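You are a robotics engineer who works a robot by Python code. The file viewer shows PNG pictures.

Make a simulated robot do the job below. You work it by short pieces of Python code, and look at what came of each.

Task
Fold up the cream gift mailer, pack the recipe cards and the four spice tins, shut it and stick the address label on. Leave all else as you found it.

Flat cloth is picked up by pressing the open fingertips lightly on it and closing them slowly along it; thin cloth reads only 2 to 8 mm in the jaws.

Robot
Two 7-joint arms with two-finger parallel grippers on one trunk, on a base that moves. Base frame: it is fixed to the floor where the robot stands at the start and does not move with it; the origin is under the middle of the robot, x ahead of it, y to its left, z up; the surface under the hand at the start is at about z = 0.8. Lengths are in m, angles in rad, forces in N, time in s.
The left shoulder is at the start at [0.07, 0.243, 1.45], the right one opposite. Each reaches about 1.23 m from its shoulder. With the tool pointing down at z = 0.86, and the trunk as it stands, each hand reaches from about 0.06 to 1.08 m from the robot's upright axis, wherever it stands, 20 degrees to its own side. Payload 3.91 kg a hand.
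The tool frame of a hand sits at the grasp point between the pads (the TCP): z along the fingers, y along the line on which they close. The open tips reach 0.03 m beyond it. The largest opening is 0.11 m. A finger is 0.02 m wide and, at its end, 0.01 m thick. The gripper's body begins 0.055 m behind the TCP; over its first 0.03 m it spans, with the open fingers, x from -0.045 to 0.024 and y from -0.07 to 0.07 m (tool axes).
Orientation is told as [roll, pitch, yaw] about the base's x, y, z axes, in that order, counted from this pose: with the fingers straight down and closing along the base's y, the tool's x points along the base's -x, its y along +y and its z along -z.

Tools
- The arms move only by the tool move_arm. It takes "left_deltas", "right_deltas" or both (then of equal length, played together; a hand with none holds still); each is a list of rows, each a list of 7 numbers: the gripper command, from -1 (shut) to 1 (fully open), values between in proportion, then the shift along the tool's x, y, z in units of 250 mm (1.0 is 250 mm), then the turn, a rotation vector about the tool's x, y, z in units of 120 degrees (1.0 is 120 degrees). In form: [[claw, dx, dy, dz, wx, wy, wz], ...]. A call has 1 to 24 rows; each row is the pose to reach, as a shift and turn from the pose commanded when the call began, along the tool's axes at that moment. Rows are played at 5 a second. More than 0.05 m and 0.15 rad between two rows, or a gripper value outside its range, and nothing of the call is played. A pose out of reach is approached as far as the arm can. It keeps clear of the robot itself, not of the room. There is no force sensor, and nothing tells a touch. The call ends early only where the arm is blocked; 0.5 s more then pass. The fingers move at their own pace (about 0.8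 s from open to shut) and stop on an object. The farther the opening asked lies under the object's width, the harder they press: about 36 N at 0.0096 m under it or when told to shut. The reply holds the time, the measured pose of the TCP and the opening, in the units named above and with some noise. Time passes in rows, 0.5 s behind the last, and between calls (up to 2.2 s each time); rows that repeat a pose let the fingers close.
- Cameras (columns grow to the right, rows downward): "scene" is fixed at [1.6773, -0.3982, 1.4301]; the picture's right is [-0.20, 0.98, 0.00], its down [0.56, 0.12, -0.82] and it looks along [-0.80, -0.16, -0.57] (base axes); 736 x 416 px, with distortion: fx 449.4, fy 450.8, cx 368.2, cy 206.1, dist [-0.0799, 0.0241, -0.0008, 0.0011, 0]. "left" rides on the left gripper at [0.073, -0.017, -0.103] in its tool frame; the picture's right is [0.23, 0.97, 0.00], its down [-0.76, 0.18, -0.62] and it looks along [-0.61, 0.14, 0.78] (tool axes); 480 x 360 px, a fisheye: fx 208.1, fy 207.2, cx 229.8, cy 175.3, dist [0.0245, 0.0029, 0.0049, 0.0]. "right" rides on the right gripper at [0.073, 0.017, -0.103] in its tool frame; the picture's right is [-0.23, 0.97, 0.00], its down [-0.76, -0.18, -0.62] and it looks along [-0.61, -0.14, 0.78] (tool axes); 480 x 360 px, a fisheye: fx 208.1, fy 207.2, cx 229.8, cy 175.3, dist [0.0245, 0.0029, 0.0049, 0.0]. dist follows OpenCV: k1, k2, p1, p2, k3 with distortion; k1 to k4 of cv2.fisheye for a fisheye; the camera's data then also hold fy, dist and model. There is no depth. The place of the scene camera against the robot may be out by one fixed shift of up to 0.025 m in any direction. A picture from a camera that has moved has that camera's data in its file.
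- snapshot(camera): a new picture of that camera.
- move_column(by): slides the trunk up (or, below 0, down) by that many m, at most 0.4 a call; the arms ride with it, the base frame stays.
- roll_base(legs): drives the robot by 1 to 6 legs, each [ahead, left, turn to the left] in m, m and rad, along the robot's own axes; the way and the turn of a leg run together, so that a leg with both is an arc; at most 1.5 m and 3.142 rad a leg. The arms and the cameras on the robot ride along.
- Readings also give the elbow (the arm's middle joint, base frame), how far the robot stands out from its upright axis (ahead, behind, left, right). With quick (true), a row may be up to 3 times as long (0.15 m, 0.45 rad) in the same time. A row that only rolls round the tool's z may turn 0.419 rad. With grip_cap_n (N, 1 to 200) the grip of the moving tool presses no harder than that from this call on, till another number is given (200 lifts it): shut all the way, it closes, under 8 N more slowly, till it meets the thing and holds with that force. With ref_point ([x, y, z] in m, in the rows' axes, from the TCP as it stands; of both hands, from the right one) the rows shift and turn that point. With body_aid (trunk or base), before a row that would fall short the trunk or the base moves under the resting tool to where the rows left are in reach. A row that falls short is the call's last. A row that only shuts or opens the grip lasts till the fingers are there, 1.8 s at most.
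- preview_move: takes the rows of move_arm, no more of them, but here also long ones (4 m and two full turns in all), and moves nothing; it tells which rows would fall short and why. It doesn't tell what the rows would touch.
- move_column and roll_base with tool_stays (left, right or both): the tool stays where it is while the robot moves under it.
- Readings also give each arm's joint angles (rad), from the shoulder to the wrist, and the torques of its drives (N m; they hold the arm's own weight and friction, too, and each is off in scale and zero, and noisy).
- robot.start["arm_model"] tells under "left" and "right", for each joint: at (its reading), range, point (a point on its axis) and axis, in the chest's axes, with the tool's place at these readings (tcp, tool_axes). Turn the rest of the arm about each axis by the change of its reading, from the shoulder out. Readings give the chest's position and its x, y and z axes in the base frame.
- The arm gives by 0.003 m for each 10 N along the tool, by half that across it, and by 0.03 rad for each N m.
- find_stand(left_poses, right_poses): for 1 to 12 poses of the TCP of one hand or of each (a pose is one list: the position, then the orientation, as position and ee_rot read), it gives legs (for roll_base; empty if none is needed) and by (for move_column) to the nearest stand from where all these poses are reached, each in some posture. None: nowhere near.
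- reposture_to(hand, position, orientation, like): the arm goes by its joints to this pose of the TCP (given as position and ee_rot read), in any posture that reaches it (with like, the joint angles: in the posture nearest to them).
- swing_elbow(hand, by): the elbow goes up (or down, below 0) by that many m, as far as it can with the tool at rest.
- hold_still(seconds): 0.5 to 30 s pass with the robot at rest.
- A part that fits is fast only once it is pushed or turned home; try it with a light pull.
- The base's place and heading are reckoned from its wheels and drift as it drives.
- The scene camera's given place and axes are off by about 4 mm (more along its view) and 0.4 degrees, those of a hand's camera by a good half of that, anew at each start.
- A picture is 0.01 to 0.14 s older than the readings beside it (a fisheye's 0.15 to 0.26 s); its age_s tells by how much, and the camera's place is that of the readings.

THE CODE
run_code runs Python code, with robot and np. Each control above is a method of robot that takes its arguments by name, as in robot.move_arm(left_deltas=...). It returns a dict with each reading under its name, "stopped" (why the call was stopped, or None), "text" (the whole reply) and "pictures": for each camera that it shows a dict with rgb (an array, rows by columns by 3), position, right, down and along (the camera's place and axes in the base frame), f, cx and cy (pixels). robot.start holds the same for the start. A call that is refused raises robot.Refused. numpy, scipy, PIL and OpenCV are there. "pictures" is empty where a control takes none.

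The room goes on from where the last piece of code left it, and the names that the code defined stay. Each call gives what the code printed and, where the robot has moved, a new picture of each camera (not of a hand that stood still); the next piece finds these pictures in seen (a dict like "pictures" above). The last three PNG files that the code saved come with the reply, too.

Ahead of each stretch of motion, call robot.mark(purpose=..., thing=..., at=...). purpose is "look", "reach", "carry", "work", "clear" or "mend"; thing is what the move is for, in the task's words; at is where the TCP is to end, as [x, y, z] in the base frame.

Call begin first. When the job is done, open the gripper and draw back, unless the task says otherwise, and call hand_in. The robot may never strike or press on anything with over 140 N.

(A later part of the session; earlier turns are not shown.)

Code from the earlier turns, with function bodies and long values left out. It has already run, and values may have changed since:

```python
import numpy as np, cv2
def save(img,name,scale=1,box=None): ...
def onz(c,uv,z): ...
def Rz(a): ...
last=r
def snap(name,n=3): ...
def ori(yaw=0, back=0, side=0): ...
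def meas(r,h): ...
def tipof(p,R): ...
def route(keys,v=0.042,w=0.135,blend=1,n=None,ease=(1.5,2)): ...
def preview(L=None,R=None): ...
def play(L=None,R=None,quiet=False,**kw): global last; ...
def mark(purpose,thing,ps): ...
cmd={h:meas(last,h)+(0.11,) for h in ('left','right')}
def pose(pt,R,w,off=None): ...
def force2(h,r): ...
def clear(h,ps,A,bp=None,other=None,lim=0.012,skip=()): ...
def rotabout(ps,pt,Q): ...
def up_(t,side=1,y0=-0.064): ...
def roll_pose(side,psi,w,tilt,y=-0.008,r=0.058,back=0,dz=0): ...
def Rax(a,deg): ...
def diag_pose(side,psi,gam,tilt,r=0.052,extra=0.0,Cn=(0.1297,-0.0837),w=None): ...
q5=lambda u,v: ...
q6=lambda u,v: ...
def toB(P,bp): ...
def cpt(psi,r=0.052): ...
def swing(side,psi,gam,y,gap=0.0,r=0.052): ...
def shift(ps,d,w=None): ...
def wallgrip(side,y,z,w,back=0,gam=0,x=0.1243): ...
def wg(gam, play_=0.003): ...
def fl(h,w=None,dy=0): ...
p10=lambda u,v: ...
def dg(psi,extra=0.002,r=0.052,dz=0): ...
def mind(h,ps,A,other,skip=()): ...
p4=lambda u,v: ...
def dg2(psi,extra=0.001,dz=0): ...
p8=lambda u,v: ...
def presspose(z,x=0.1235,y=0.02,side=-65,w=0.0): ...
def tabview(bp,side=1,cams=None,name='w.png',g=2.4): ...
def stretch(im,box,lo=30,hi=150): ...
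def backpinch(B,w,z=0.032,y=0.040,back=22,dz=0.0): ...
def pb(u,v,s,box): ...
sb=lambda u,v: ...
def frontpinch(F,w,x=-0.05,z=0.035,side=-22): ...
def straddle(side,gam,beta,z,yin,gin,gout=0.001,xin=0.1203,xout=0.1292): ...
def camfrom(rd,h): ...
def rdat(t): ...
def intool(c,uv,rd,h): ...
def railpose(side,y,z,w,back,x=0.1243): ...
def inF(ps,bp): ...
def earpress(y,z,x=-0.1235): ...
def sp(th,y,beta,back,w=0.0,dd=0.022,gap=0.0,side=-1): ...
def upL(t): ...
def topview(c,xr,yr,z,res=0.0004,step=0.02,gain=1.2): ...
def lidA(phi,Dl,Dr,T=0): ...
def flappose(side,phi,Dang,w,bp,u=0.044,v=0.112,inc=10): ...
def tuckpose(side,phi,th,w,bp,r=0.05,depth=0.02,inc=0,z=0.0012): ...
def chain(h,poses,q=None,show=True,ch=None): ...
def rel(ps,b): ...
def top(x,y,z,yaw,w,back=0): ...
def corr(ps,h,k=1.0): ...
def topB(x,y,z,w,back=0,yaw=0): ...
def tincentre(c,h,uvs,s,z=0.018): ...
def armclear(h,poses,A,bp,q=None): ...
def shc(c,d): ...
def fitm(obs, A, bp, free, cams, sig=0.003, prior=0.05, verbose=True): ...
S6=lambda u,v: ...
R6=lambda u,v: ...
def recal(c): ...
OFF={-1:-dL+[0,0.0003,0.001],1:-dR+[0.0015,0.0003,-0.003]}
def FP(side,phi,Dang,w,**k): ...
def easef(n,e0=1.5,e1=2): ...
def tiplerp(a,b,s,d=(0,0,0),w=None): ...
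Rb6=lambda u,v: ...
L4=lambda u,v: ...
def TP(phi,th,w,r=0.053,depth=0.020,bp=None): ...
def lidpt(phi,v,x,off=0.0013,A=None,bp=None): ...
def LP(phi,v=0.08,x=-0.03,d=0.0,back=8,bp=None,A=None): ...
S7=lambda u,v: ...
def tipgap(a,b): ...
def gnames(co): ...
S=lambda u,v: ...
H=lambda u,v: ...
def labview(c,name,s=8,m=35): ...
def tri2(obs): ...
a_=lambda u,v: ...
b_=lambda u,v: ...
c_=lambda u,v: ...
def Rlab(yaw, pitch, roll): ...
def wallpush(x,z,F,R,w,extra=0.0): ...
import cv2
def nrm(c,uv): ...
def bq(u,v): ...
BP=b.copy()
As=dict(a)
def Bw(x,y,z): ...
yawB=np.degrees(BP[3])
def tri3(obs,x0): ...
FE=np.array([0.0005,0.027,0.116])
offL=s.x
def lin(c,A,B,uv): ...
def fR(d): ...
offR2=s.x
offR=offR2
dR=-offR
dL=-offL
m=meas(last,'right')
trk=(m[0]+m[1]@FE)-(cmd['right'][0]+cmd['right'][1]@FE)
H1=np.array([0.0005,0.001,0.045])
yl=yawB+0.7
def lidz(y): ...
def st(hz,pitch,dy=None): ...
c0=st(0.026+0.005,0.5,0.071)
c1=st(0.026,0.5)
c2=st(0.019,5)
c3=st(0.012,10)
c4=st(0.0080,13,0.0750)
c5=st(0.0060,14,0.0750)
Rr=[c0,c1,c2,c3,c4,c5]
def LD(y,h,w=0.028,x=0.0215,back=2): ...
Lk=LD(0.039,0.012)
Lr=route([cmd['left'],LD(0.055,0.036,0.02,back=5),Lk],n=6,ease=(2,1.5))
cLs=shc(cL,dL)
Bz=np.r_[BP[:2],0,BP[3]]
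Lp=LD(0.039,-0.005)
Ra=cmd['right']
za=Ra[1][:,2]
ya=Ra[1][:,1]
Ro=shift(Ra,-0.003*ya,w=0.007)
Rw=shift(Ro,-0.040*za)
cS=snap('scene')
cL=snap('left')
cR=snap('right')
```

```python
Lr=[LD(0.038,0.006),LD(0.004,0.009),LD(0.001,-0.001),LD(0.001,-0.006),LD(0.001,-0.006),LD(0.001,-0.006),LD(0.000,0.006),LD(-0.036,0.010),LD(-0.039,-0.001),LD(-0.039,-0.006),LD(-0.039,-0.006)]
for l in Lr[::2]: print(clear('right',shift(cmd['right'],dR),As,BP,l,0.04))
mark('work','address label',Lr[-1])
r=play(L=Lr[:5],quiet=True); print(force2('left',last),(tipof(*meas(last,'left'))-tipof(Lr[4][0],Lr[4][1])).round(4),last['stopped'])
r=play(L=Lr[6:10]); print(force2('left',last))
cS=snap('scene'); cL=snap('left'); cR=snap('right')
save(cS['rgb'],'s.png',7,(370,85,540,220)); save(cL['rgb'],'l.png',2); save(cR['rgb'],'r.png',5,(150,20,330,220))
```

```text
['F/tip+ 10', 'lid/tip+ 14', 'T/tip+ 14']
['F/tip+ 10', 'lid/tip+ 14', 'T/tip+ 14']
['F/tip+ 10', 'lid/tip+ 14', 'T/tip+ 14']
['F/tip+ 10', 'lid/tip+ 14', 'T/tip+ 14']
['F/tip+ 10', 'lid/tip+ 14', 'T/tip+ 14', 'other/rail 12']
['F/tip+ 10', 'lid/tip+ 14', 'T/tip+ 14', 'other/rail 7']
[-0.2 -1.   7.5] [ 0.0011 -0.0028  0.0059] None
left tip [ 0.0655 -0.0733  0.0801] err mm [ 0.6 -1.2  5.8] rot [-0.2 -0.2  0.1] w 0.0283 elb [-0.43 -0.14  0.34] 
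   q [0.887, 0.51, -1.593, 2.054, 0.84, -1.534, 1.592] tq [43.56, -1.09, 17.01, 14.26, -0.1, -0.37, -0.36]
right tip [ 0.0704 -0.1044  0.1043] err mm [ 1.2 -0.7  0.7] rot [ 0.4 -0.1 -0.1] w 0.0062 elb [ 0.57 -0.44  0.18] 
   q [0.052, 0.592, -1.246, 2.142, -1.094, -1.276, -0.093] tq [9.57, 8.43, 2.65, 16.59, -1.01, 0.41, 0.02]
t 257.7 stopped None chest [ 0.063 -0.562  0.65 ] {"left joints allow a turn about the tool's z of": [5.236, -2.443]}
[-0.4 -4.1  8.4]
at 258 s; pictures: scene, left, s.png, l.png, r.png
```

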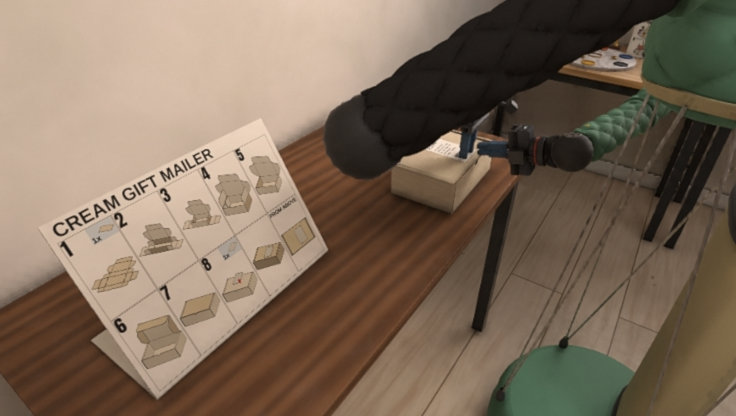

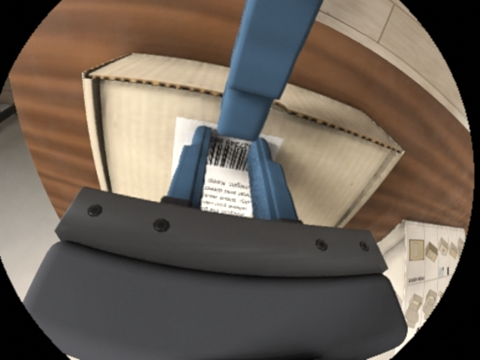

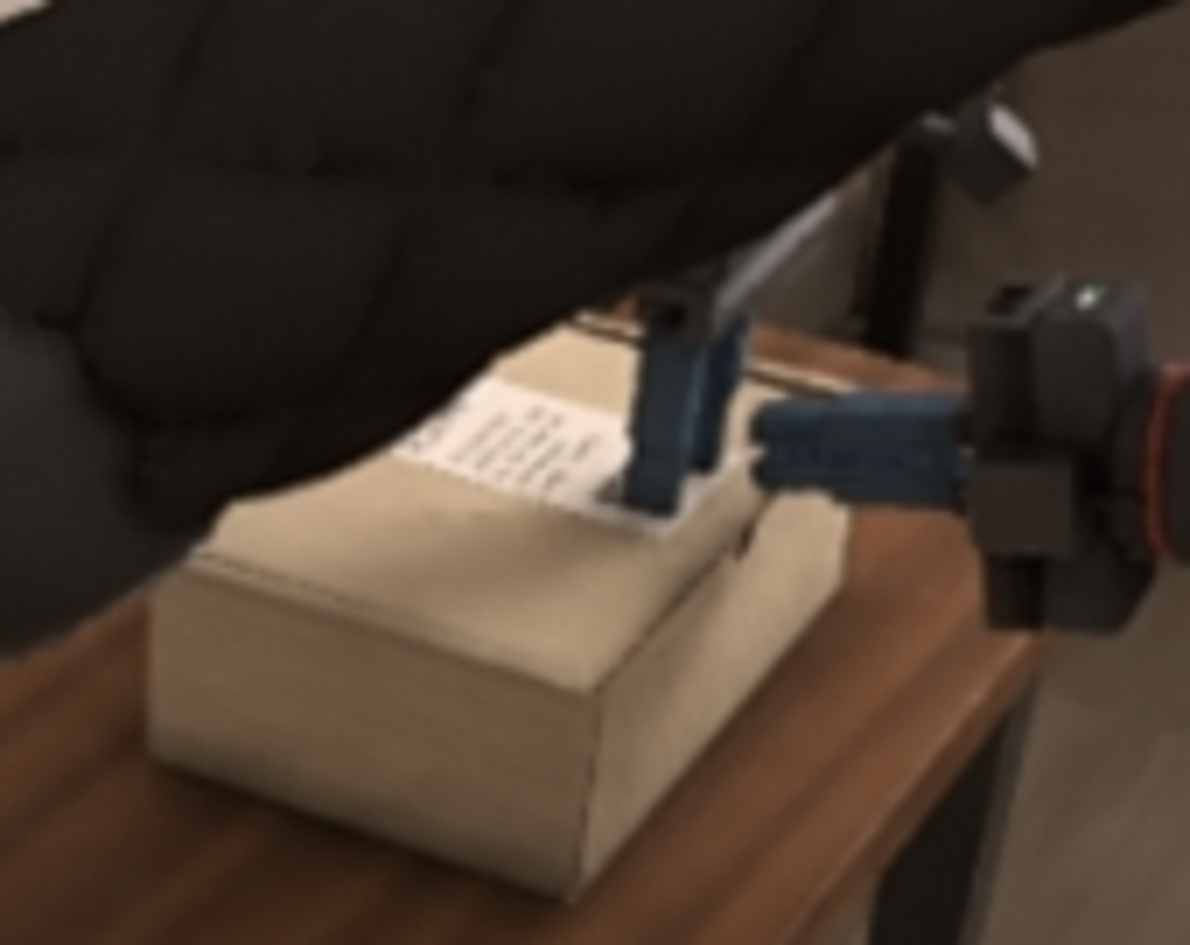

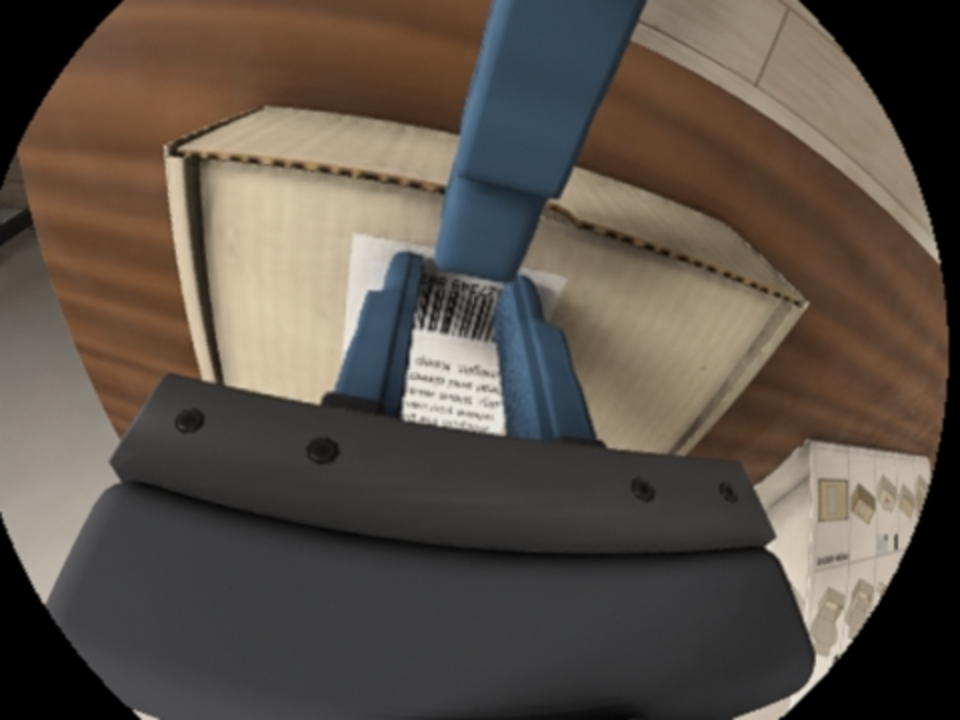

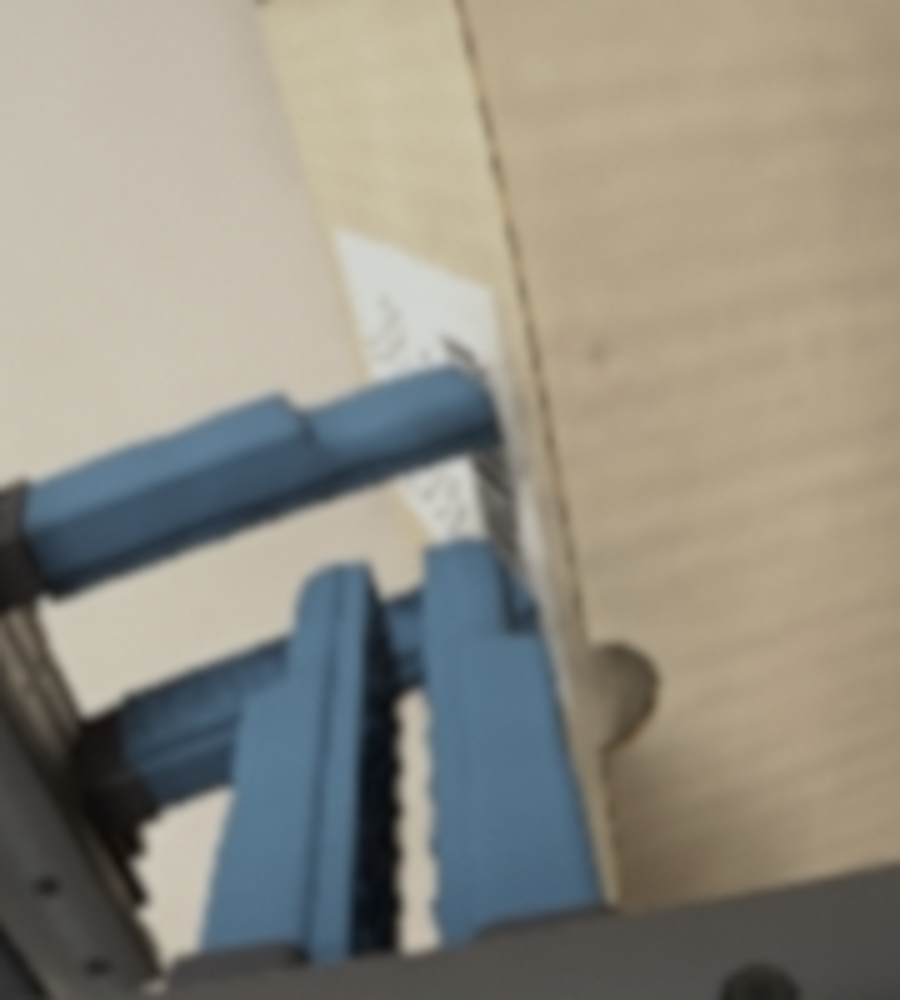

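```python
Lu=LD(-0.025,0.045,0.04,back=4)
Lr=[LD(-0.039,0.004),LD(-0.034,0.022,0.032,back=3),Lu]
mark('clear','address label',Lu)
r=play(L=Lr)
cS=snap('scene',5); cL=snap('left',5); cR=snap('right',5)
save(cS['rgb'],'s.png',7,(370,85,540,220)); save(cL['rgb'],'l.png',2); save(cR['rgb'],'r.png',5,(150,20,330,220))
```

```text
left tip [ 0.0645 -0.0616  0.1247] err mm [ 0.4 -3.5 -1. ] rot [-0.  -0.6  0.1] w 0.0401 elb [-0.44 -0.13  0.36] 
   q [0.934, 0.515, -1.566, 2.108, 0.86, -1.581, 1.614] tq [47.55, -2.41, 20.65, 18.31, 0.45, -0.64, -0.31]
right tip [ 0.0706 -0.1044  0.104 ] err mm [ 1.4 -0.7  0.4] rot [ 0.4 -0.1 -0.1] w 0.0062 elb [ 0.57 -0.44  0.18] 
   q [0.051, 0.592, -1.246, 2.143, -1.094, -1.276, -0.093] tq [10.22, 8.58, 3.12, 16.87, -0.83, 0.31, -0.04]
t 258.8 stopped None chest [ 0.063 -0.561  0.65 ] {"left joints allow a turn about the tool's z of": [5.236, -1.92]}
at 259 s; pictures: scene, left, s.png, l.png, r.png
```

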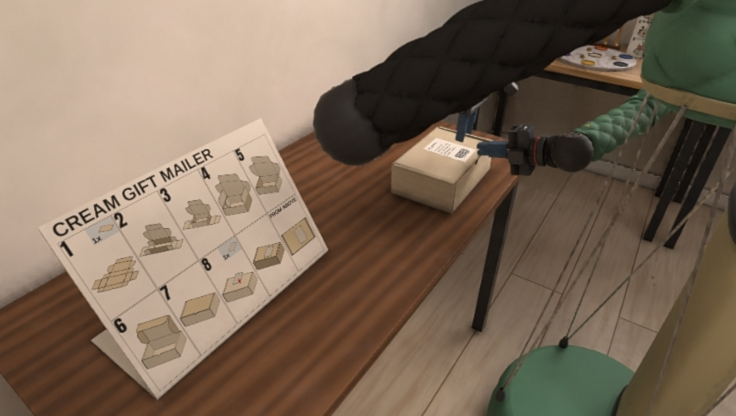

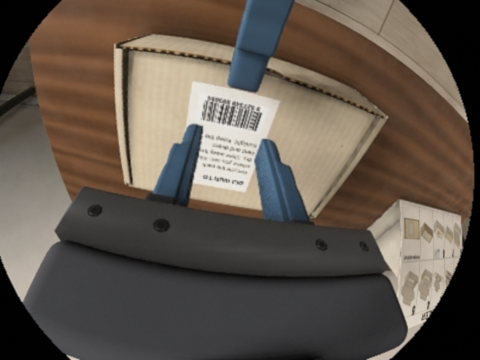

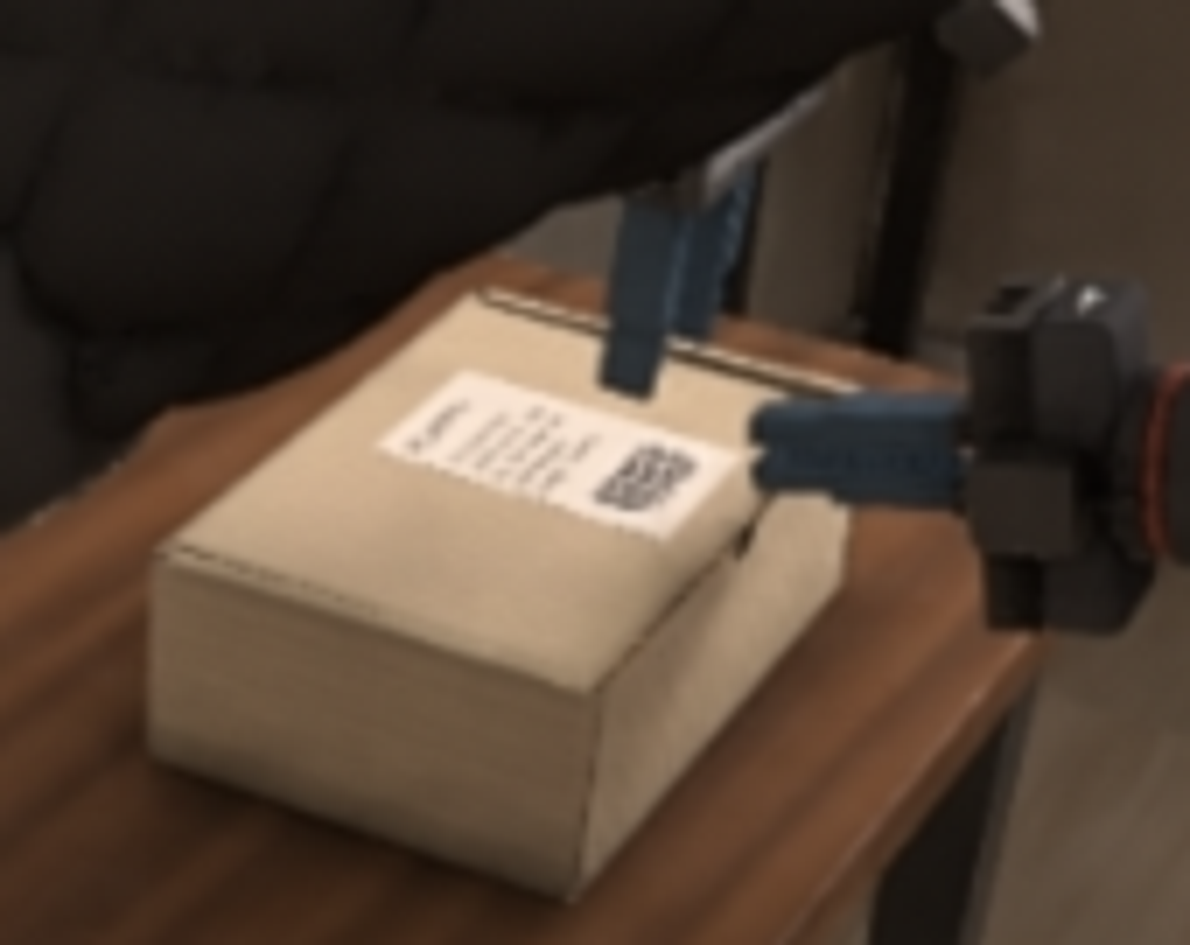

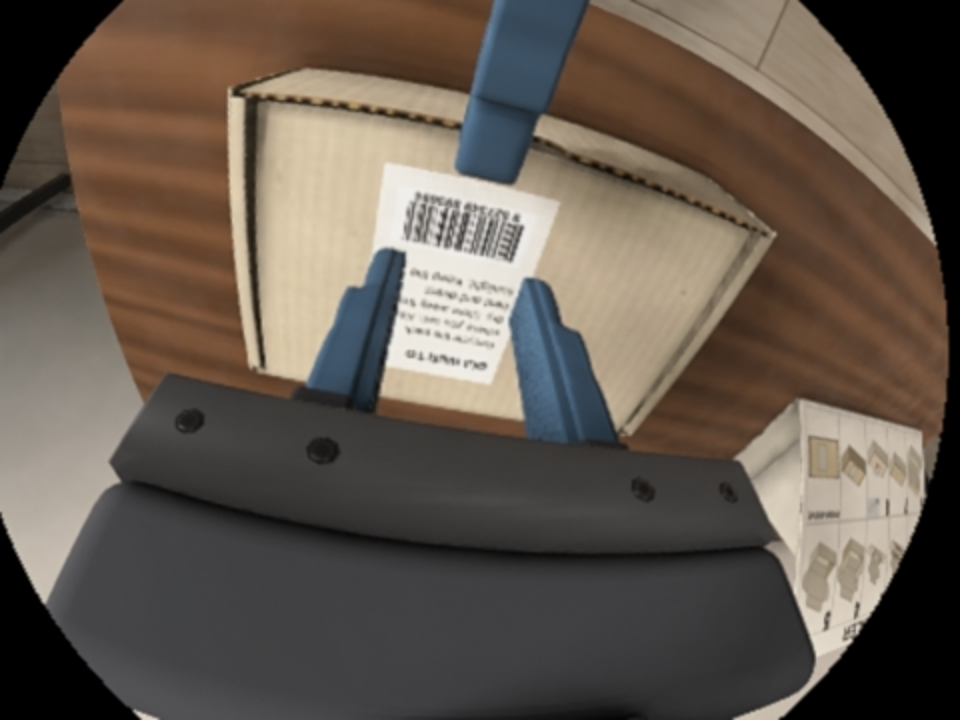

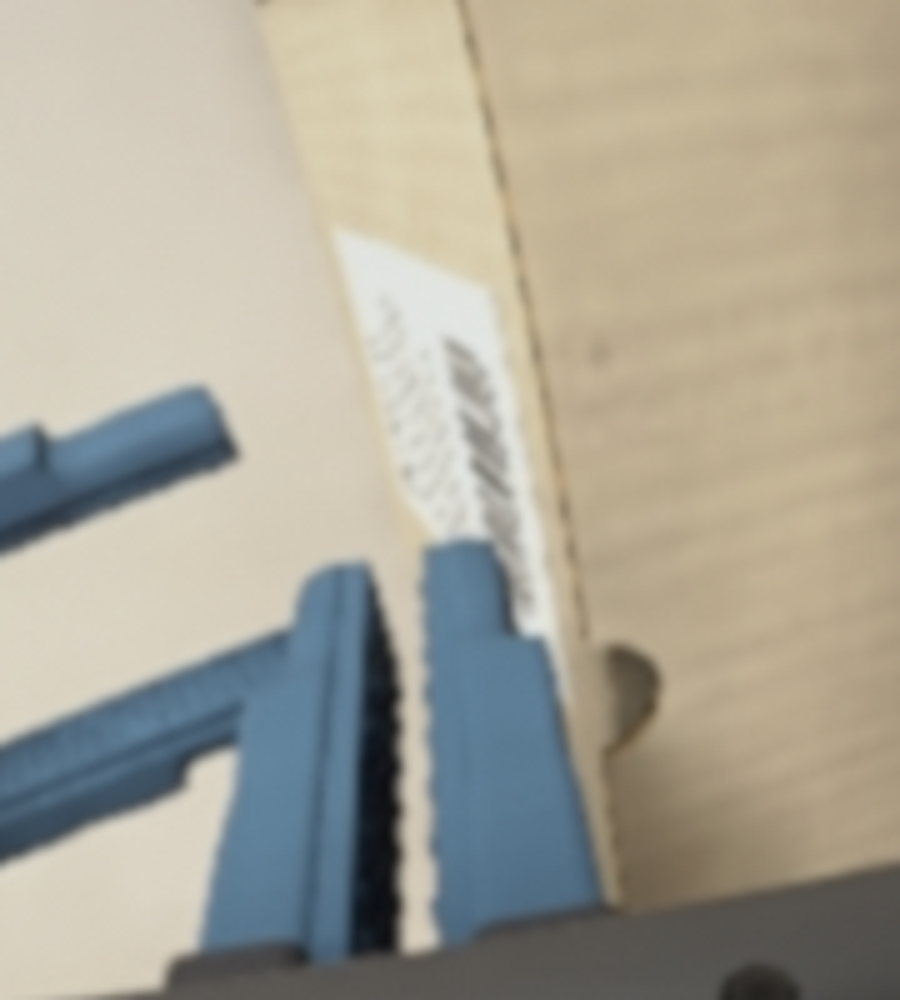

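```python
LE=pose([0.02,-0.06,0.25],Rz(BP[3])@ori(0,4,0),0.11,(0,0,0.028))
RE=pose([0.27,-0.13,0.215],Rlab(12,20,-90),0.11,(0,0,0.028))
Rr=route([cmd['right'],pose([0.115,-0.128,0.128],Rlab(7,16,-90),0.02,(0,0,0.028)),RE],v=0.036)
Lr=route([cmd['left'],LE],n=len(Rr))
for p,l in zip(Rr,Lr): print(tipof(p[0],p[1]).round(3),round(p[2],3),tipof(l[0],l[1]).round(3),clear('right',shift(p,dR),As,BP,l,0.05))
chain('right',[RE]); chain('left',[LE]); print(armclear('left',Lr,As,BP)[0]); preview(L=Lr,R=Rr)
```

```text
[ 0.078 -0.108  0.108] 0.009 [ 0.062 -0.058  0.131] ['F/tip+ 12', 'lid/tip+ 18', 'T/tip+ 18']
[ 0.101 -0.121  0.121] 0.016 [ 0.056 -0.058  0.147] ['F/tip+ 27', 'lid/tip+ 33', 'T/tip+ 33']
[ 0.129 -0.128  0.136] 0.028 [ 0.05  -0.059  0.164] ['F/tip+ 41', 'lid/tip+ 47', 'T/tip+ 47']
[ 0.157 -0.129  0.152] 0.044 [ 0.044 -0.059  0.181] []
[ 0.185 -0.129  0.167] 0.061 [ 0.038 -0.059  0.199] []
[ 0.214 -0.129  0.183] 0.077 [ 0.032 -0.059  0.216] []
[ 0.242 -0.13   0.199] 0.094 [ 0.026 -0.06   0.233] []
[ 0.263 -0.13   0.211] 0.106 [ 0.022 -0.06   0.246] []
[ 0.27  -0.13   0.215] 0.11 [ 0.02 -0.06  0.25] []
right [-0.03  1.16 -1.08  2.48 -0.86 -1.08  0.04] e 0.0109 elb [ 0.78 -0.46  0.41] wr [ 0.31 -0.33  0.28]
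left [ 1.05  0.59 -1.45  2.25  1.05 -1.7   1.62] e 0.0 elb [-0.48 -0.12  0.42] wr [ 0.02 -0.08  0.47]
['box 269', 'box 284', 'box 299', 'box 313', 'board 322', 'board 326', 'board 329', 'board 331', 'board 332']
every row is in reach
at 259 s; pictures: scene
```

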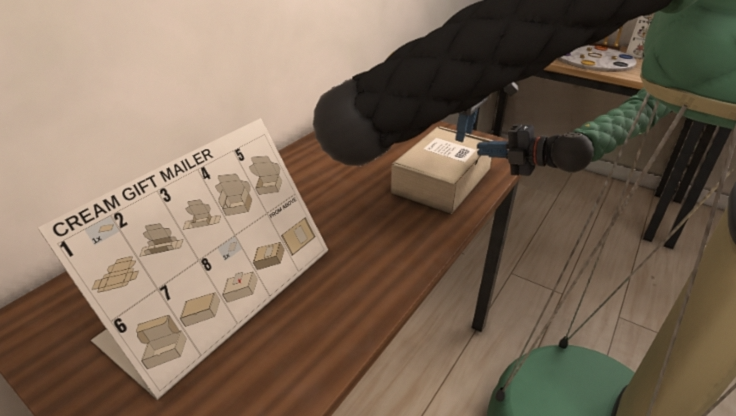

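```python
RE=pose([0.30,-0.10,0.19],Rlab(16,14,-90),0.11,(0,0,0.028))
Rr=route([cmd['right'],pose([0.115,-0.128,0.128],Rlab(7,14,-90),0.02,(0,0,0.028)),RE],v=0.036)
Lr=route([cmd['left'],LE],n=len(Rr))
print([clear('right',shift(p,dR),As,BP,l,0.03) for p,l in zip(Rr,Lr)]); chain('right',[RE])
mark('clear','cream gift mailer',RE)
r=play(L=Lr,R=Rr)
cS=snap('scene',5); cL=snap('left',5); cR=snap('right',5)
save(cS['rgb'],'s.png',2); save(cL['rgb'],'l.png',2); save(cS['rgb'],'s7.png',6,(330,60,540,220))
```

```text
[['F/tip+ 13', 'lid/tip+ 18', 'T/tip+ 18'], ['F/tip+ 28'], [], [], [], [], [], [], []]
right [ 0.04  1.23 -1.15  2.39 -1.03 -0.97  0.25] e 0.0 elb [ 0.8  -0.44  0.44] wr [ 0.36 -0.3   0.24]
left tip [ 0.0204 -0.0613  0.251 ] err mm [ 0.2 -1.4  1. ] rot [ 0.3 -0.4  0.1] w 0.1078 elb [-0.48 -0.12  0.42] 
   q [1.038, 0.607, -1.442, 2.279, 1.038, -1.705, 1.628] tq [47.89, -0.35, 20.6, 15.34, 0.33, -0.56, -0.29]
right tip [ 0.2993 -0.1029  0.1869] err mm [-0.8 -2.9 -3.2] rot [ 0.3 -0.  -0.3] w 0.1096 elb [ 0.8  -0.44  0.44] 
   q [0.037, 1.223, -1.168, 2.398, -1.059, -1.004, 0.241] tq [9.46, 30.53, 5.43, 14.08, -0.65, -0.1, -0.04]
t 261.6 stopped None chest [ 0.067 -0.561  0.651] {"left joints allow a turn about the tool's z of": [4.887, -1.571], "right joints allow a turn about the tool's z of": [5.411, -3.316]}
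at 262 s; pictures: scene, right, left, s.png, l.png, s7.png
```

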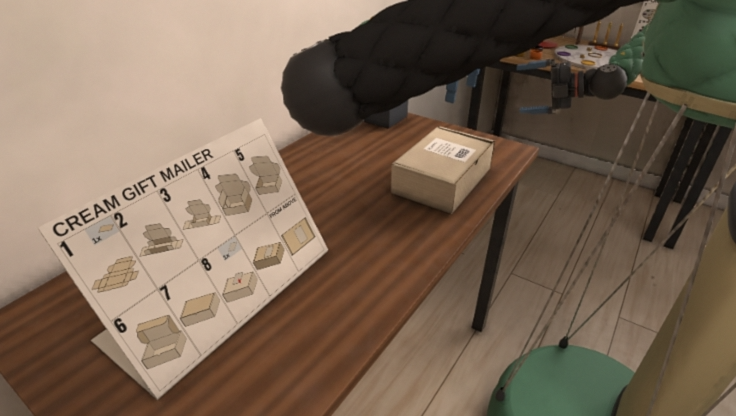

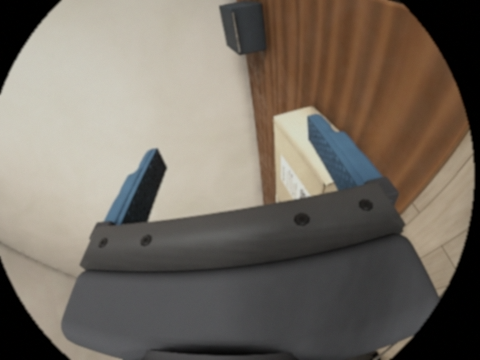

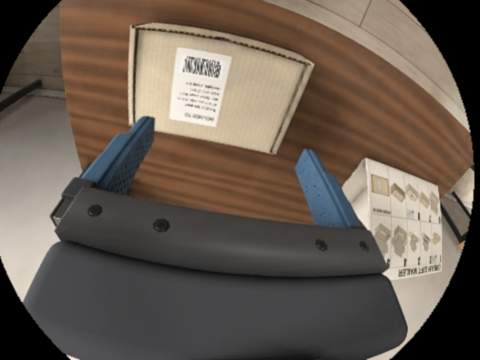

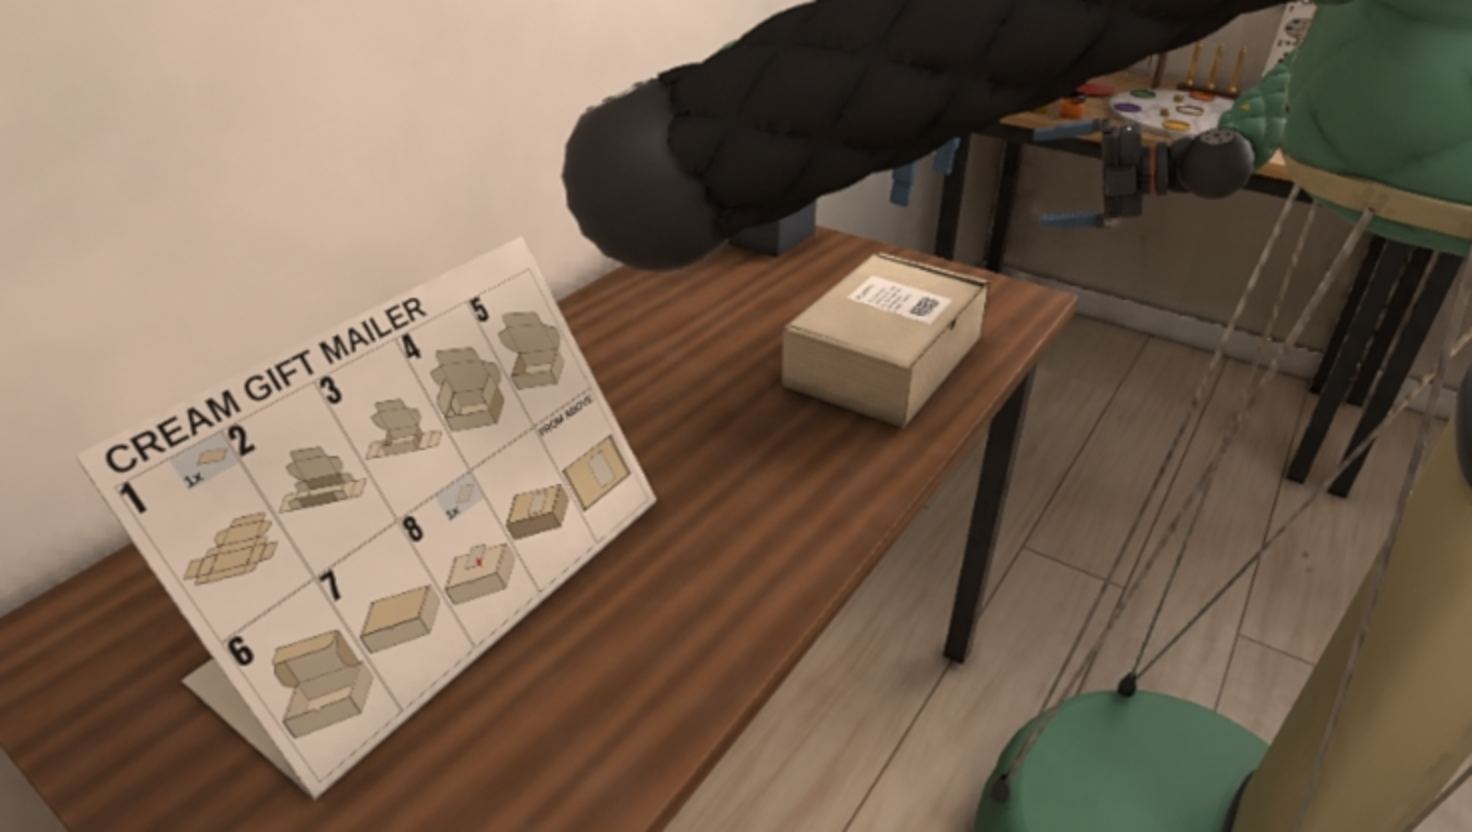

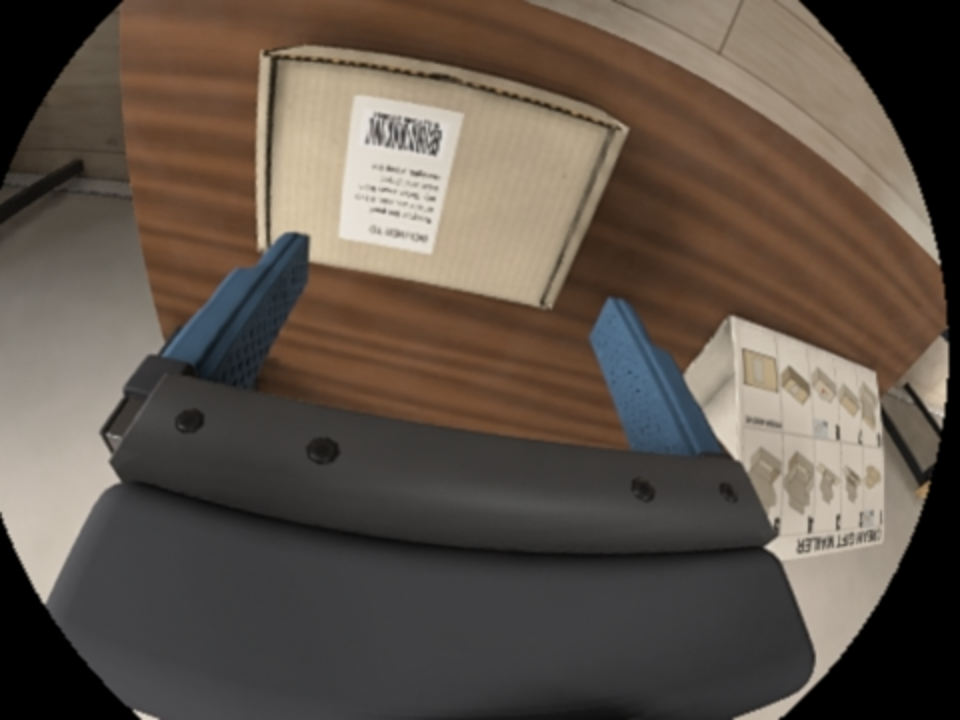

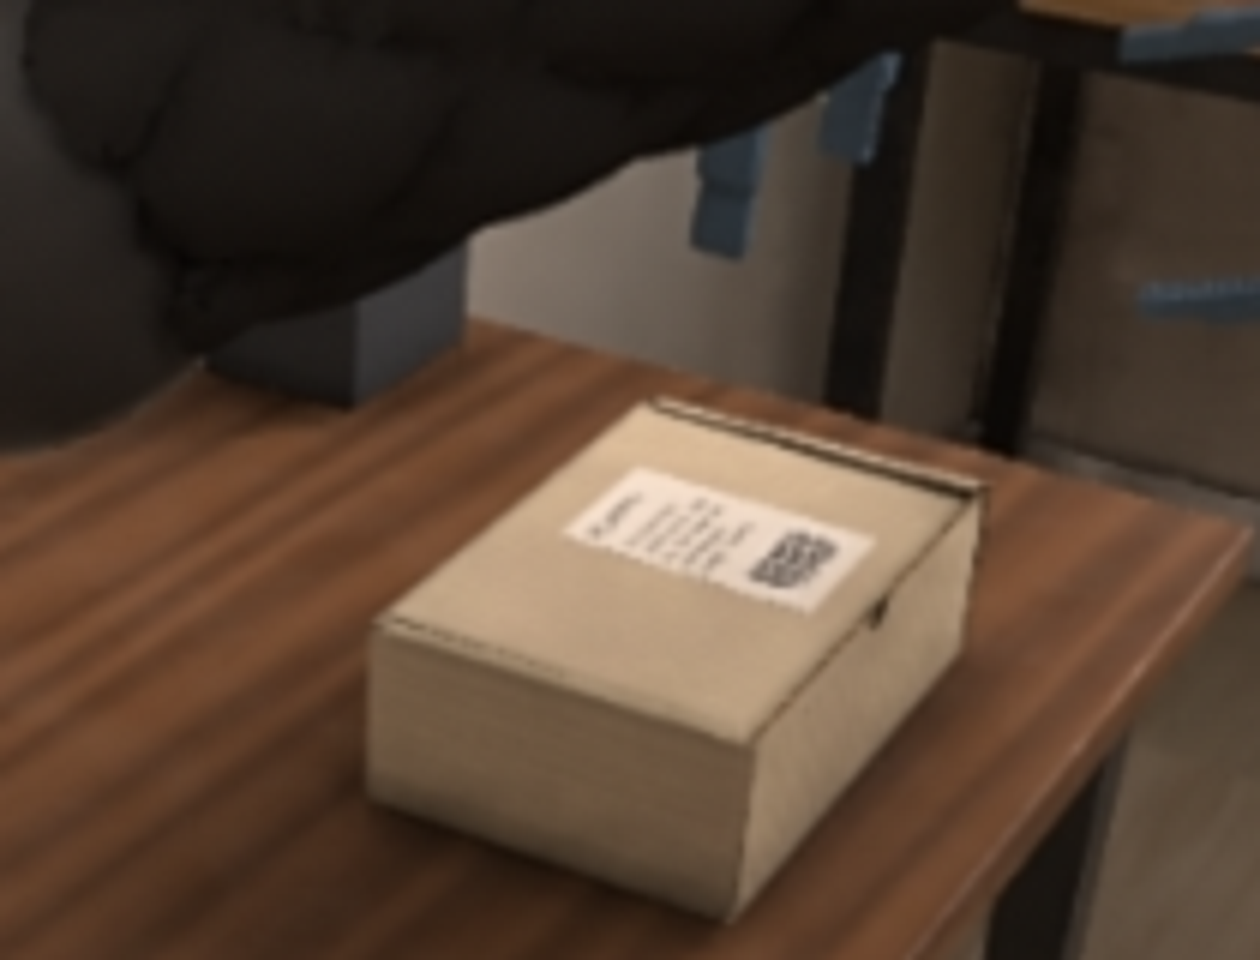

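```python
srcq=np.float32([nrm(cL,H(*p)) for p in ((262,50),(628,127),(551,309),(259,249))])
Hq=cv2.getPerspectiveTransform(srcq,np.float32([[0.1292,-0.0838],[-0.1292,-0.0838],[-0.1292,0.0838],[0.1292,0.0838]]))
Q=[]
for p in ((355,95),(464,112),(431,255),(339,236)):
    v=Hq@np.r_[nrm(cL,H(*p)),1]; Q.append(v[:2]/v[2])
Q=np.array(Q); print(Q.round(4),'centre',Q.mean(0).round(4),'turn deg',np.degrees(np.arctan2(*( (Q[2]+Q[3]-Q[0]-Q[1])*[-1,1]))).round(1))
print('dispenser foot px before',a_(470,722).round(1),'now',pb(352,408,6,(330,60)).round(1))
save(np.vstack([robot.start['pictures']['scene']['rgb'],np.clip(cS['rgb'],0,255).astype(np.uint8)]),'cmp.png',2)
```

```text
[[ 0.0569 -0.0575]
 [-0.0182 -0.0597]
 [-0.0187  0.0582]
 [ 0.0572  0.0575]] centre [ 0.0193 -0.0004] turn deg 0.1
dispenser foot px before [388.5 127.7] now [388.2 127.5]
at 262 s; pictures: cmp.png
```

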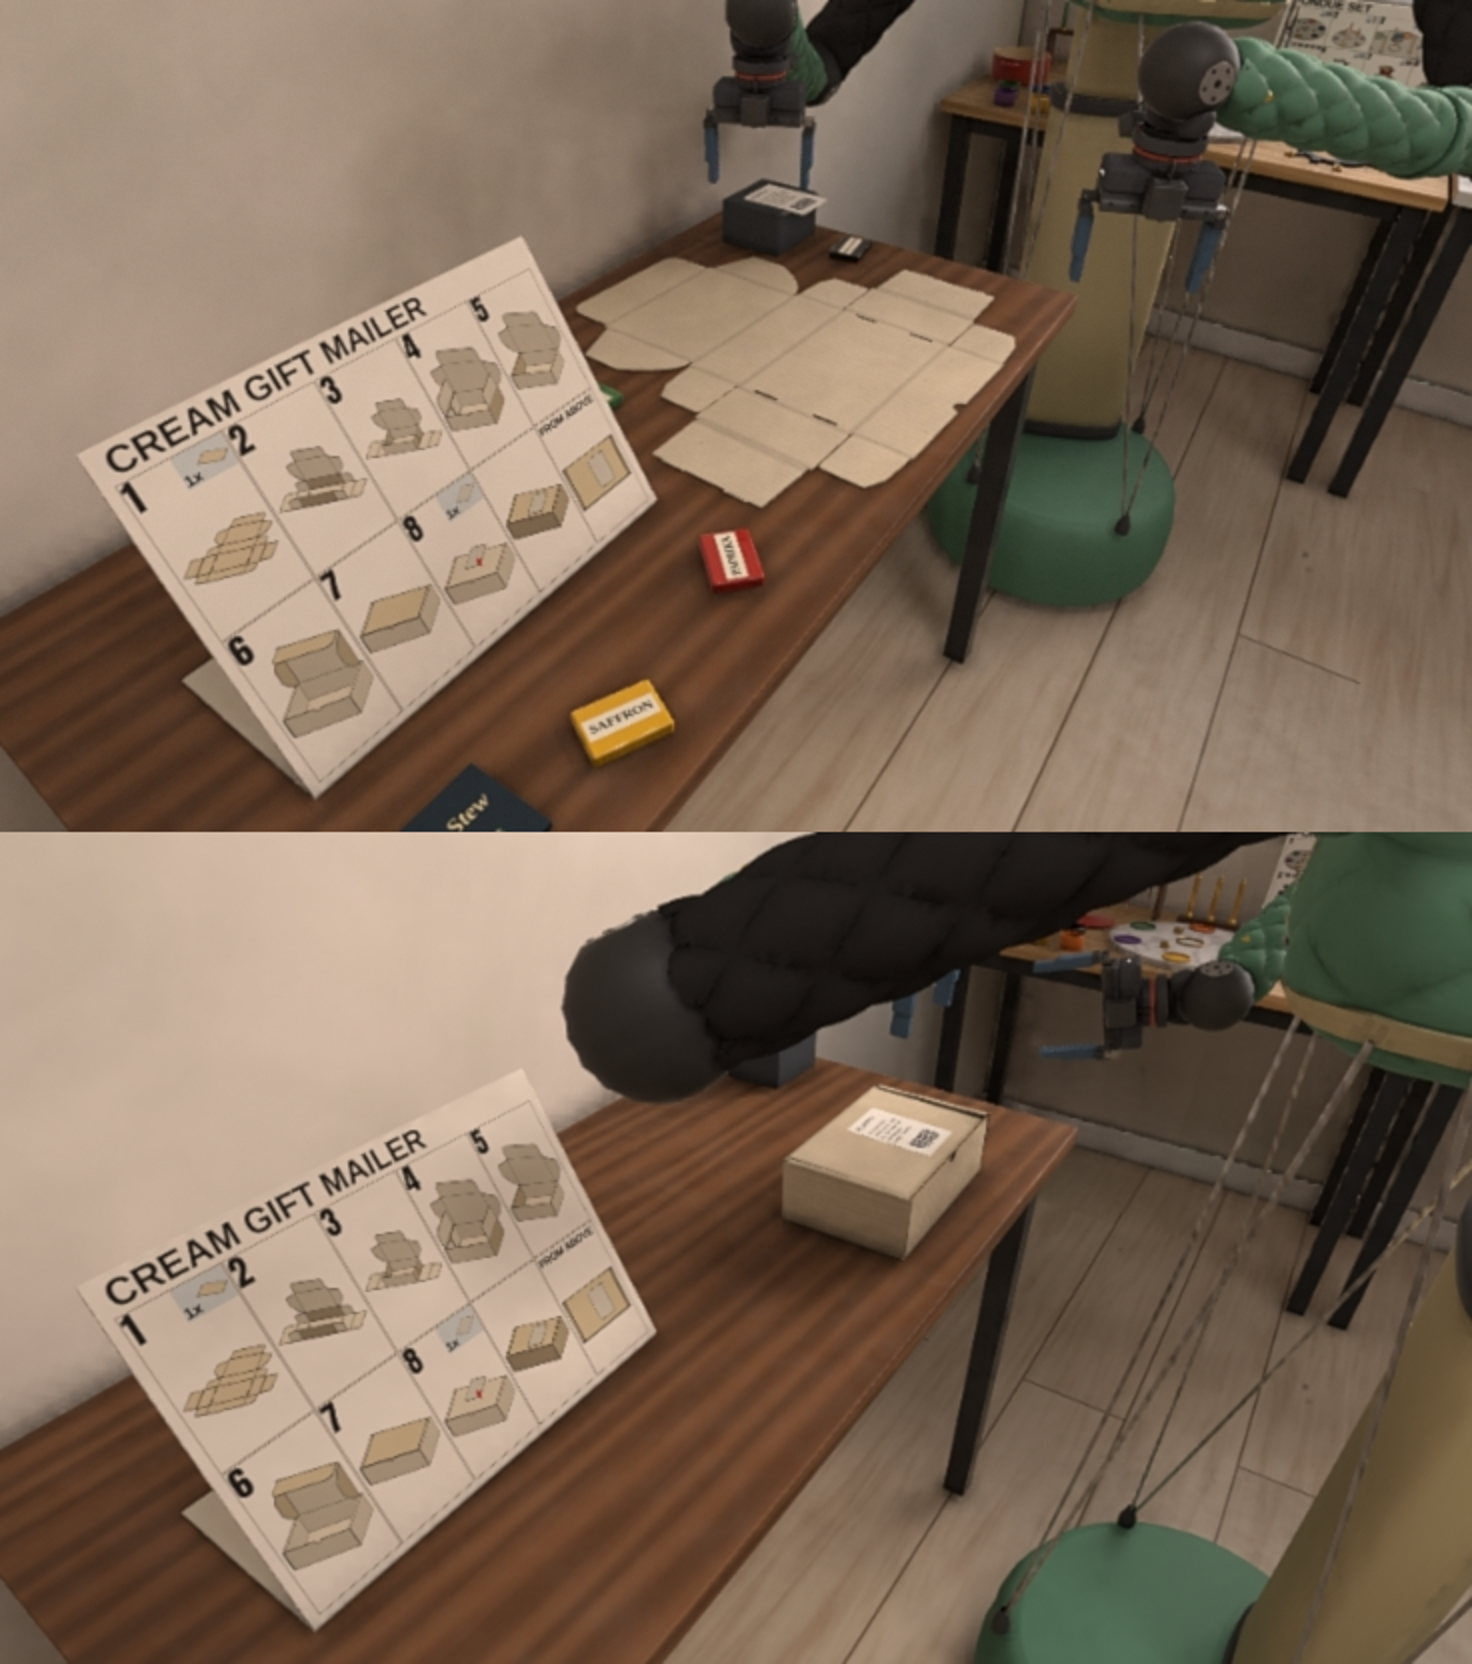

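Request:
hand_in()

```text
Handed in.
```

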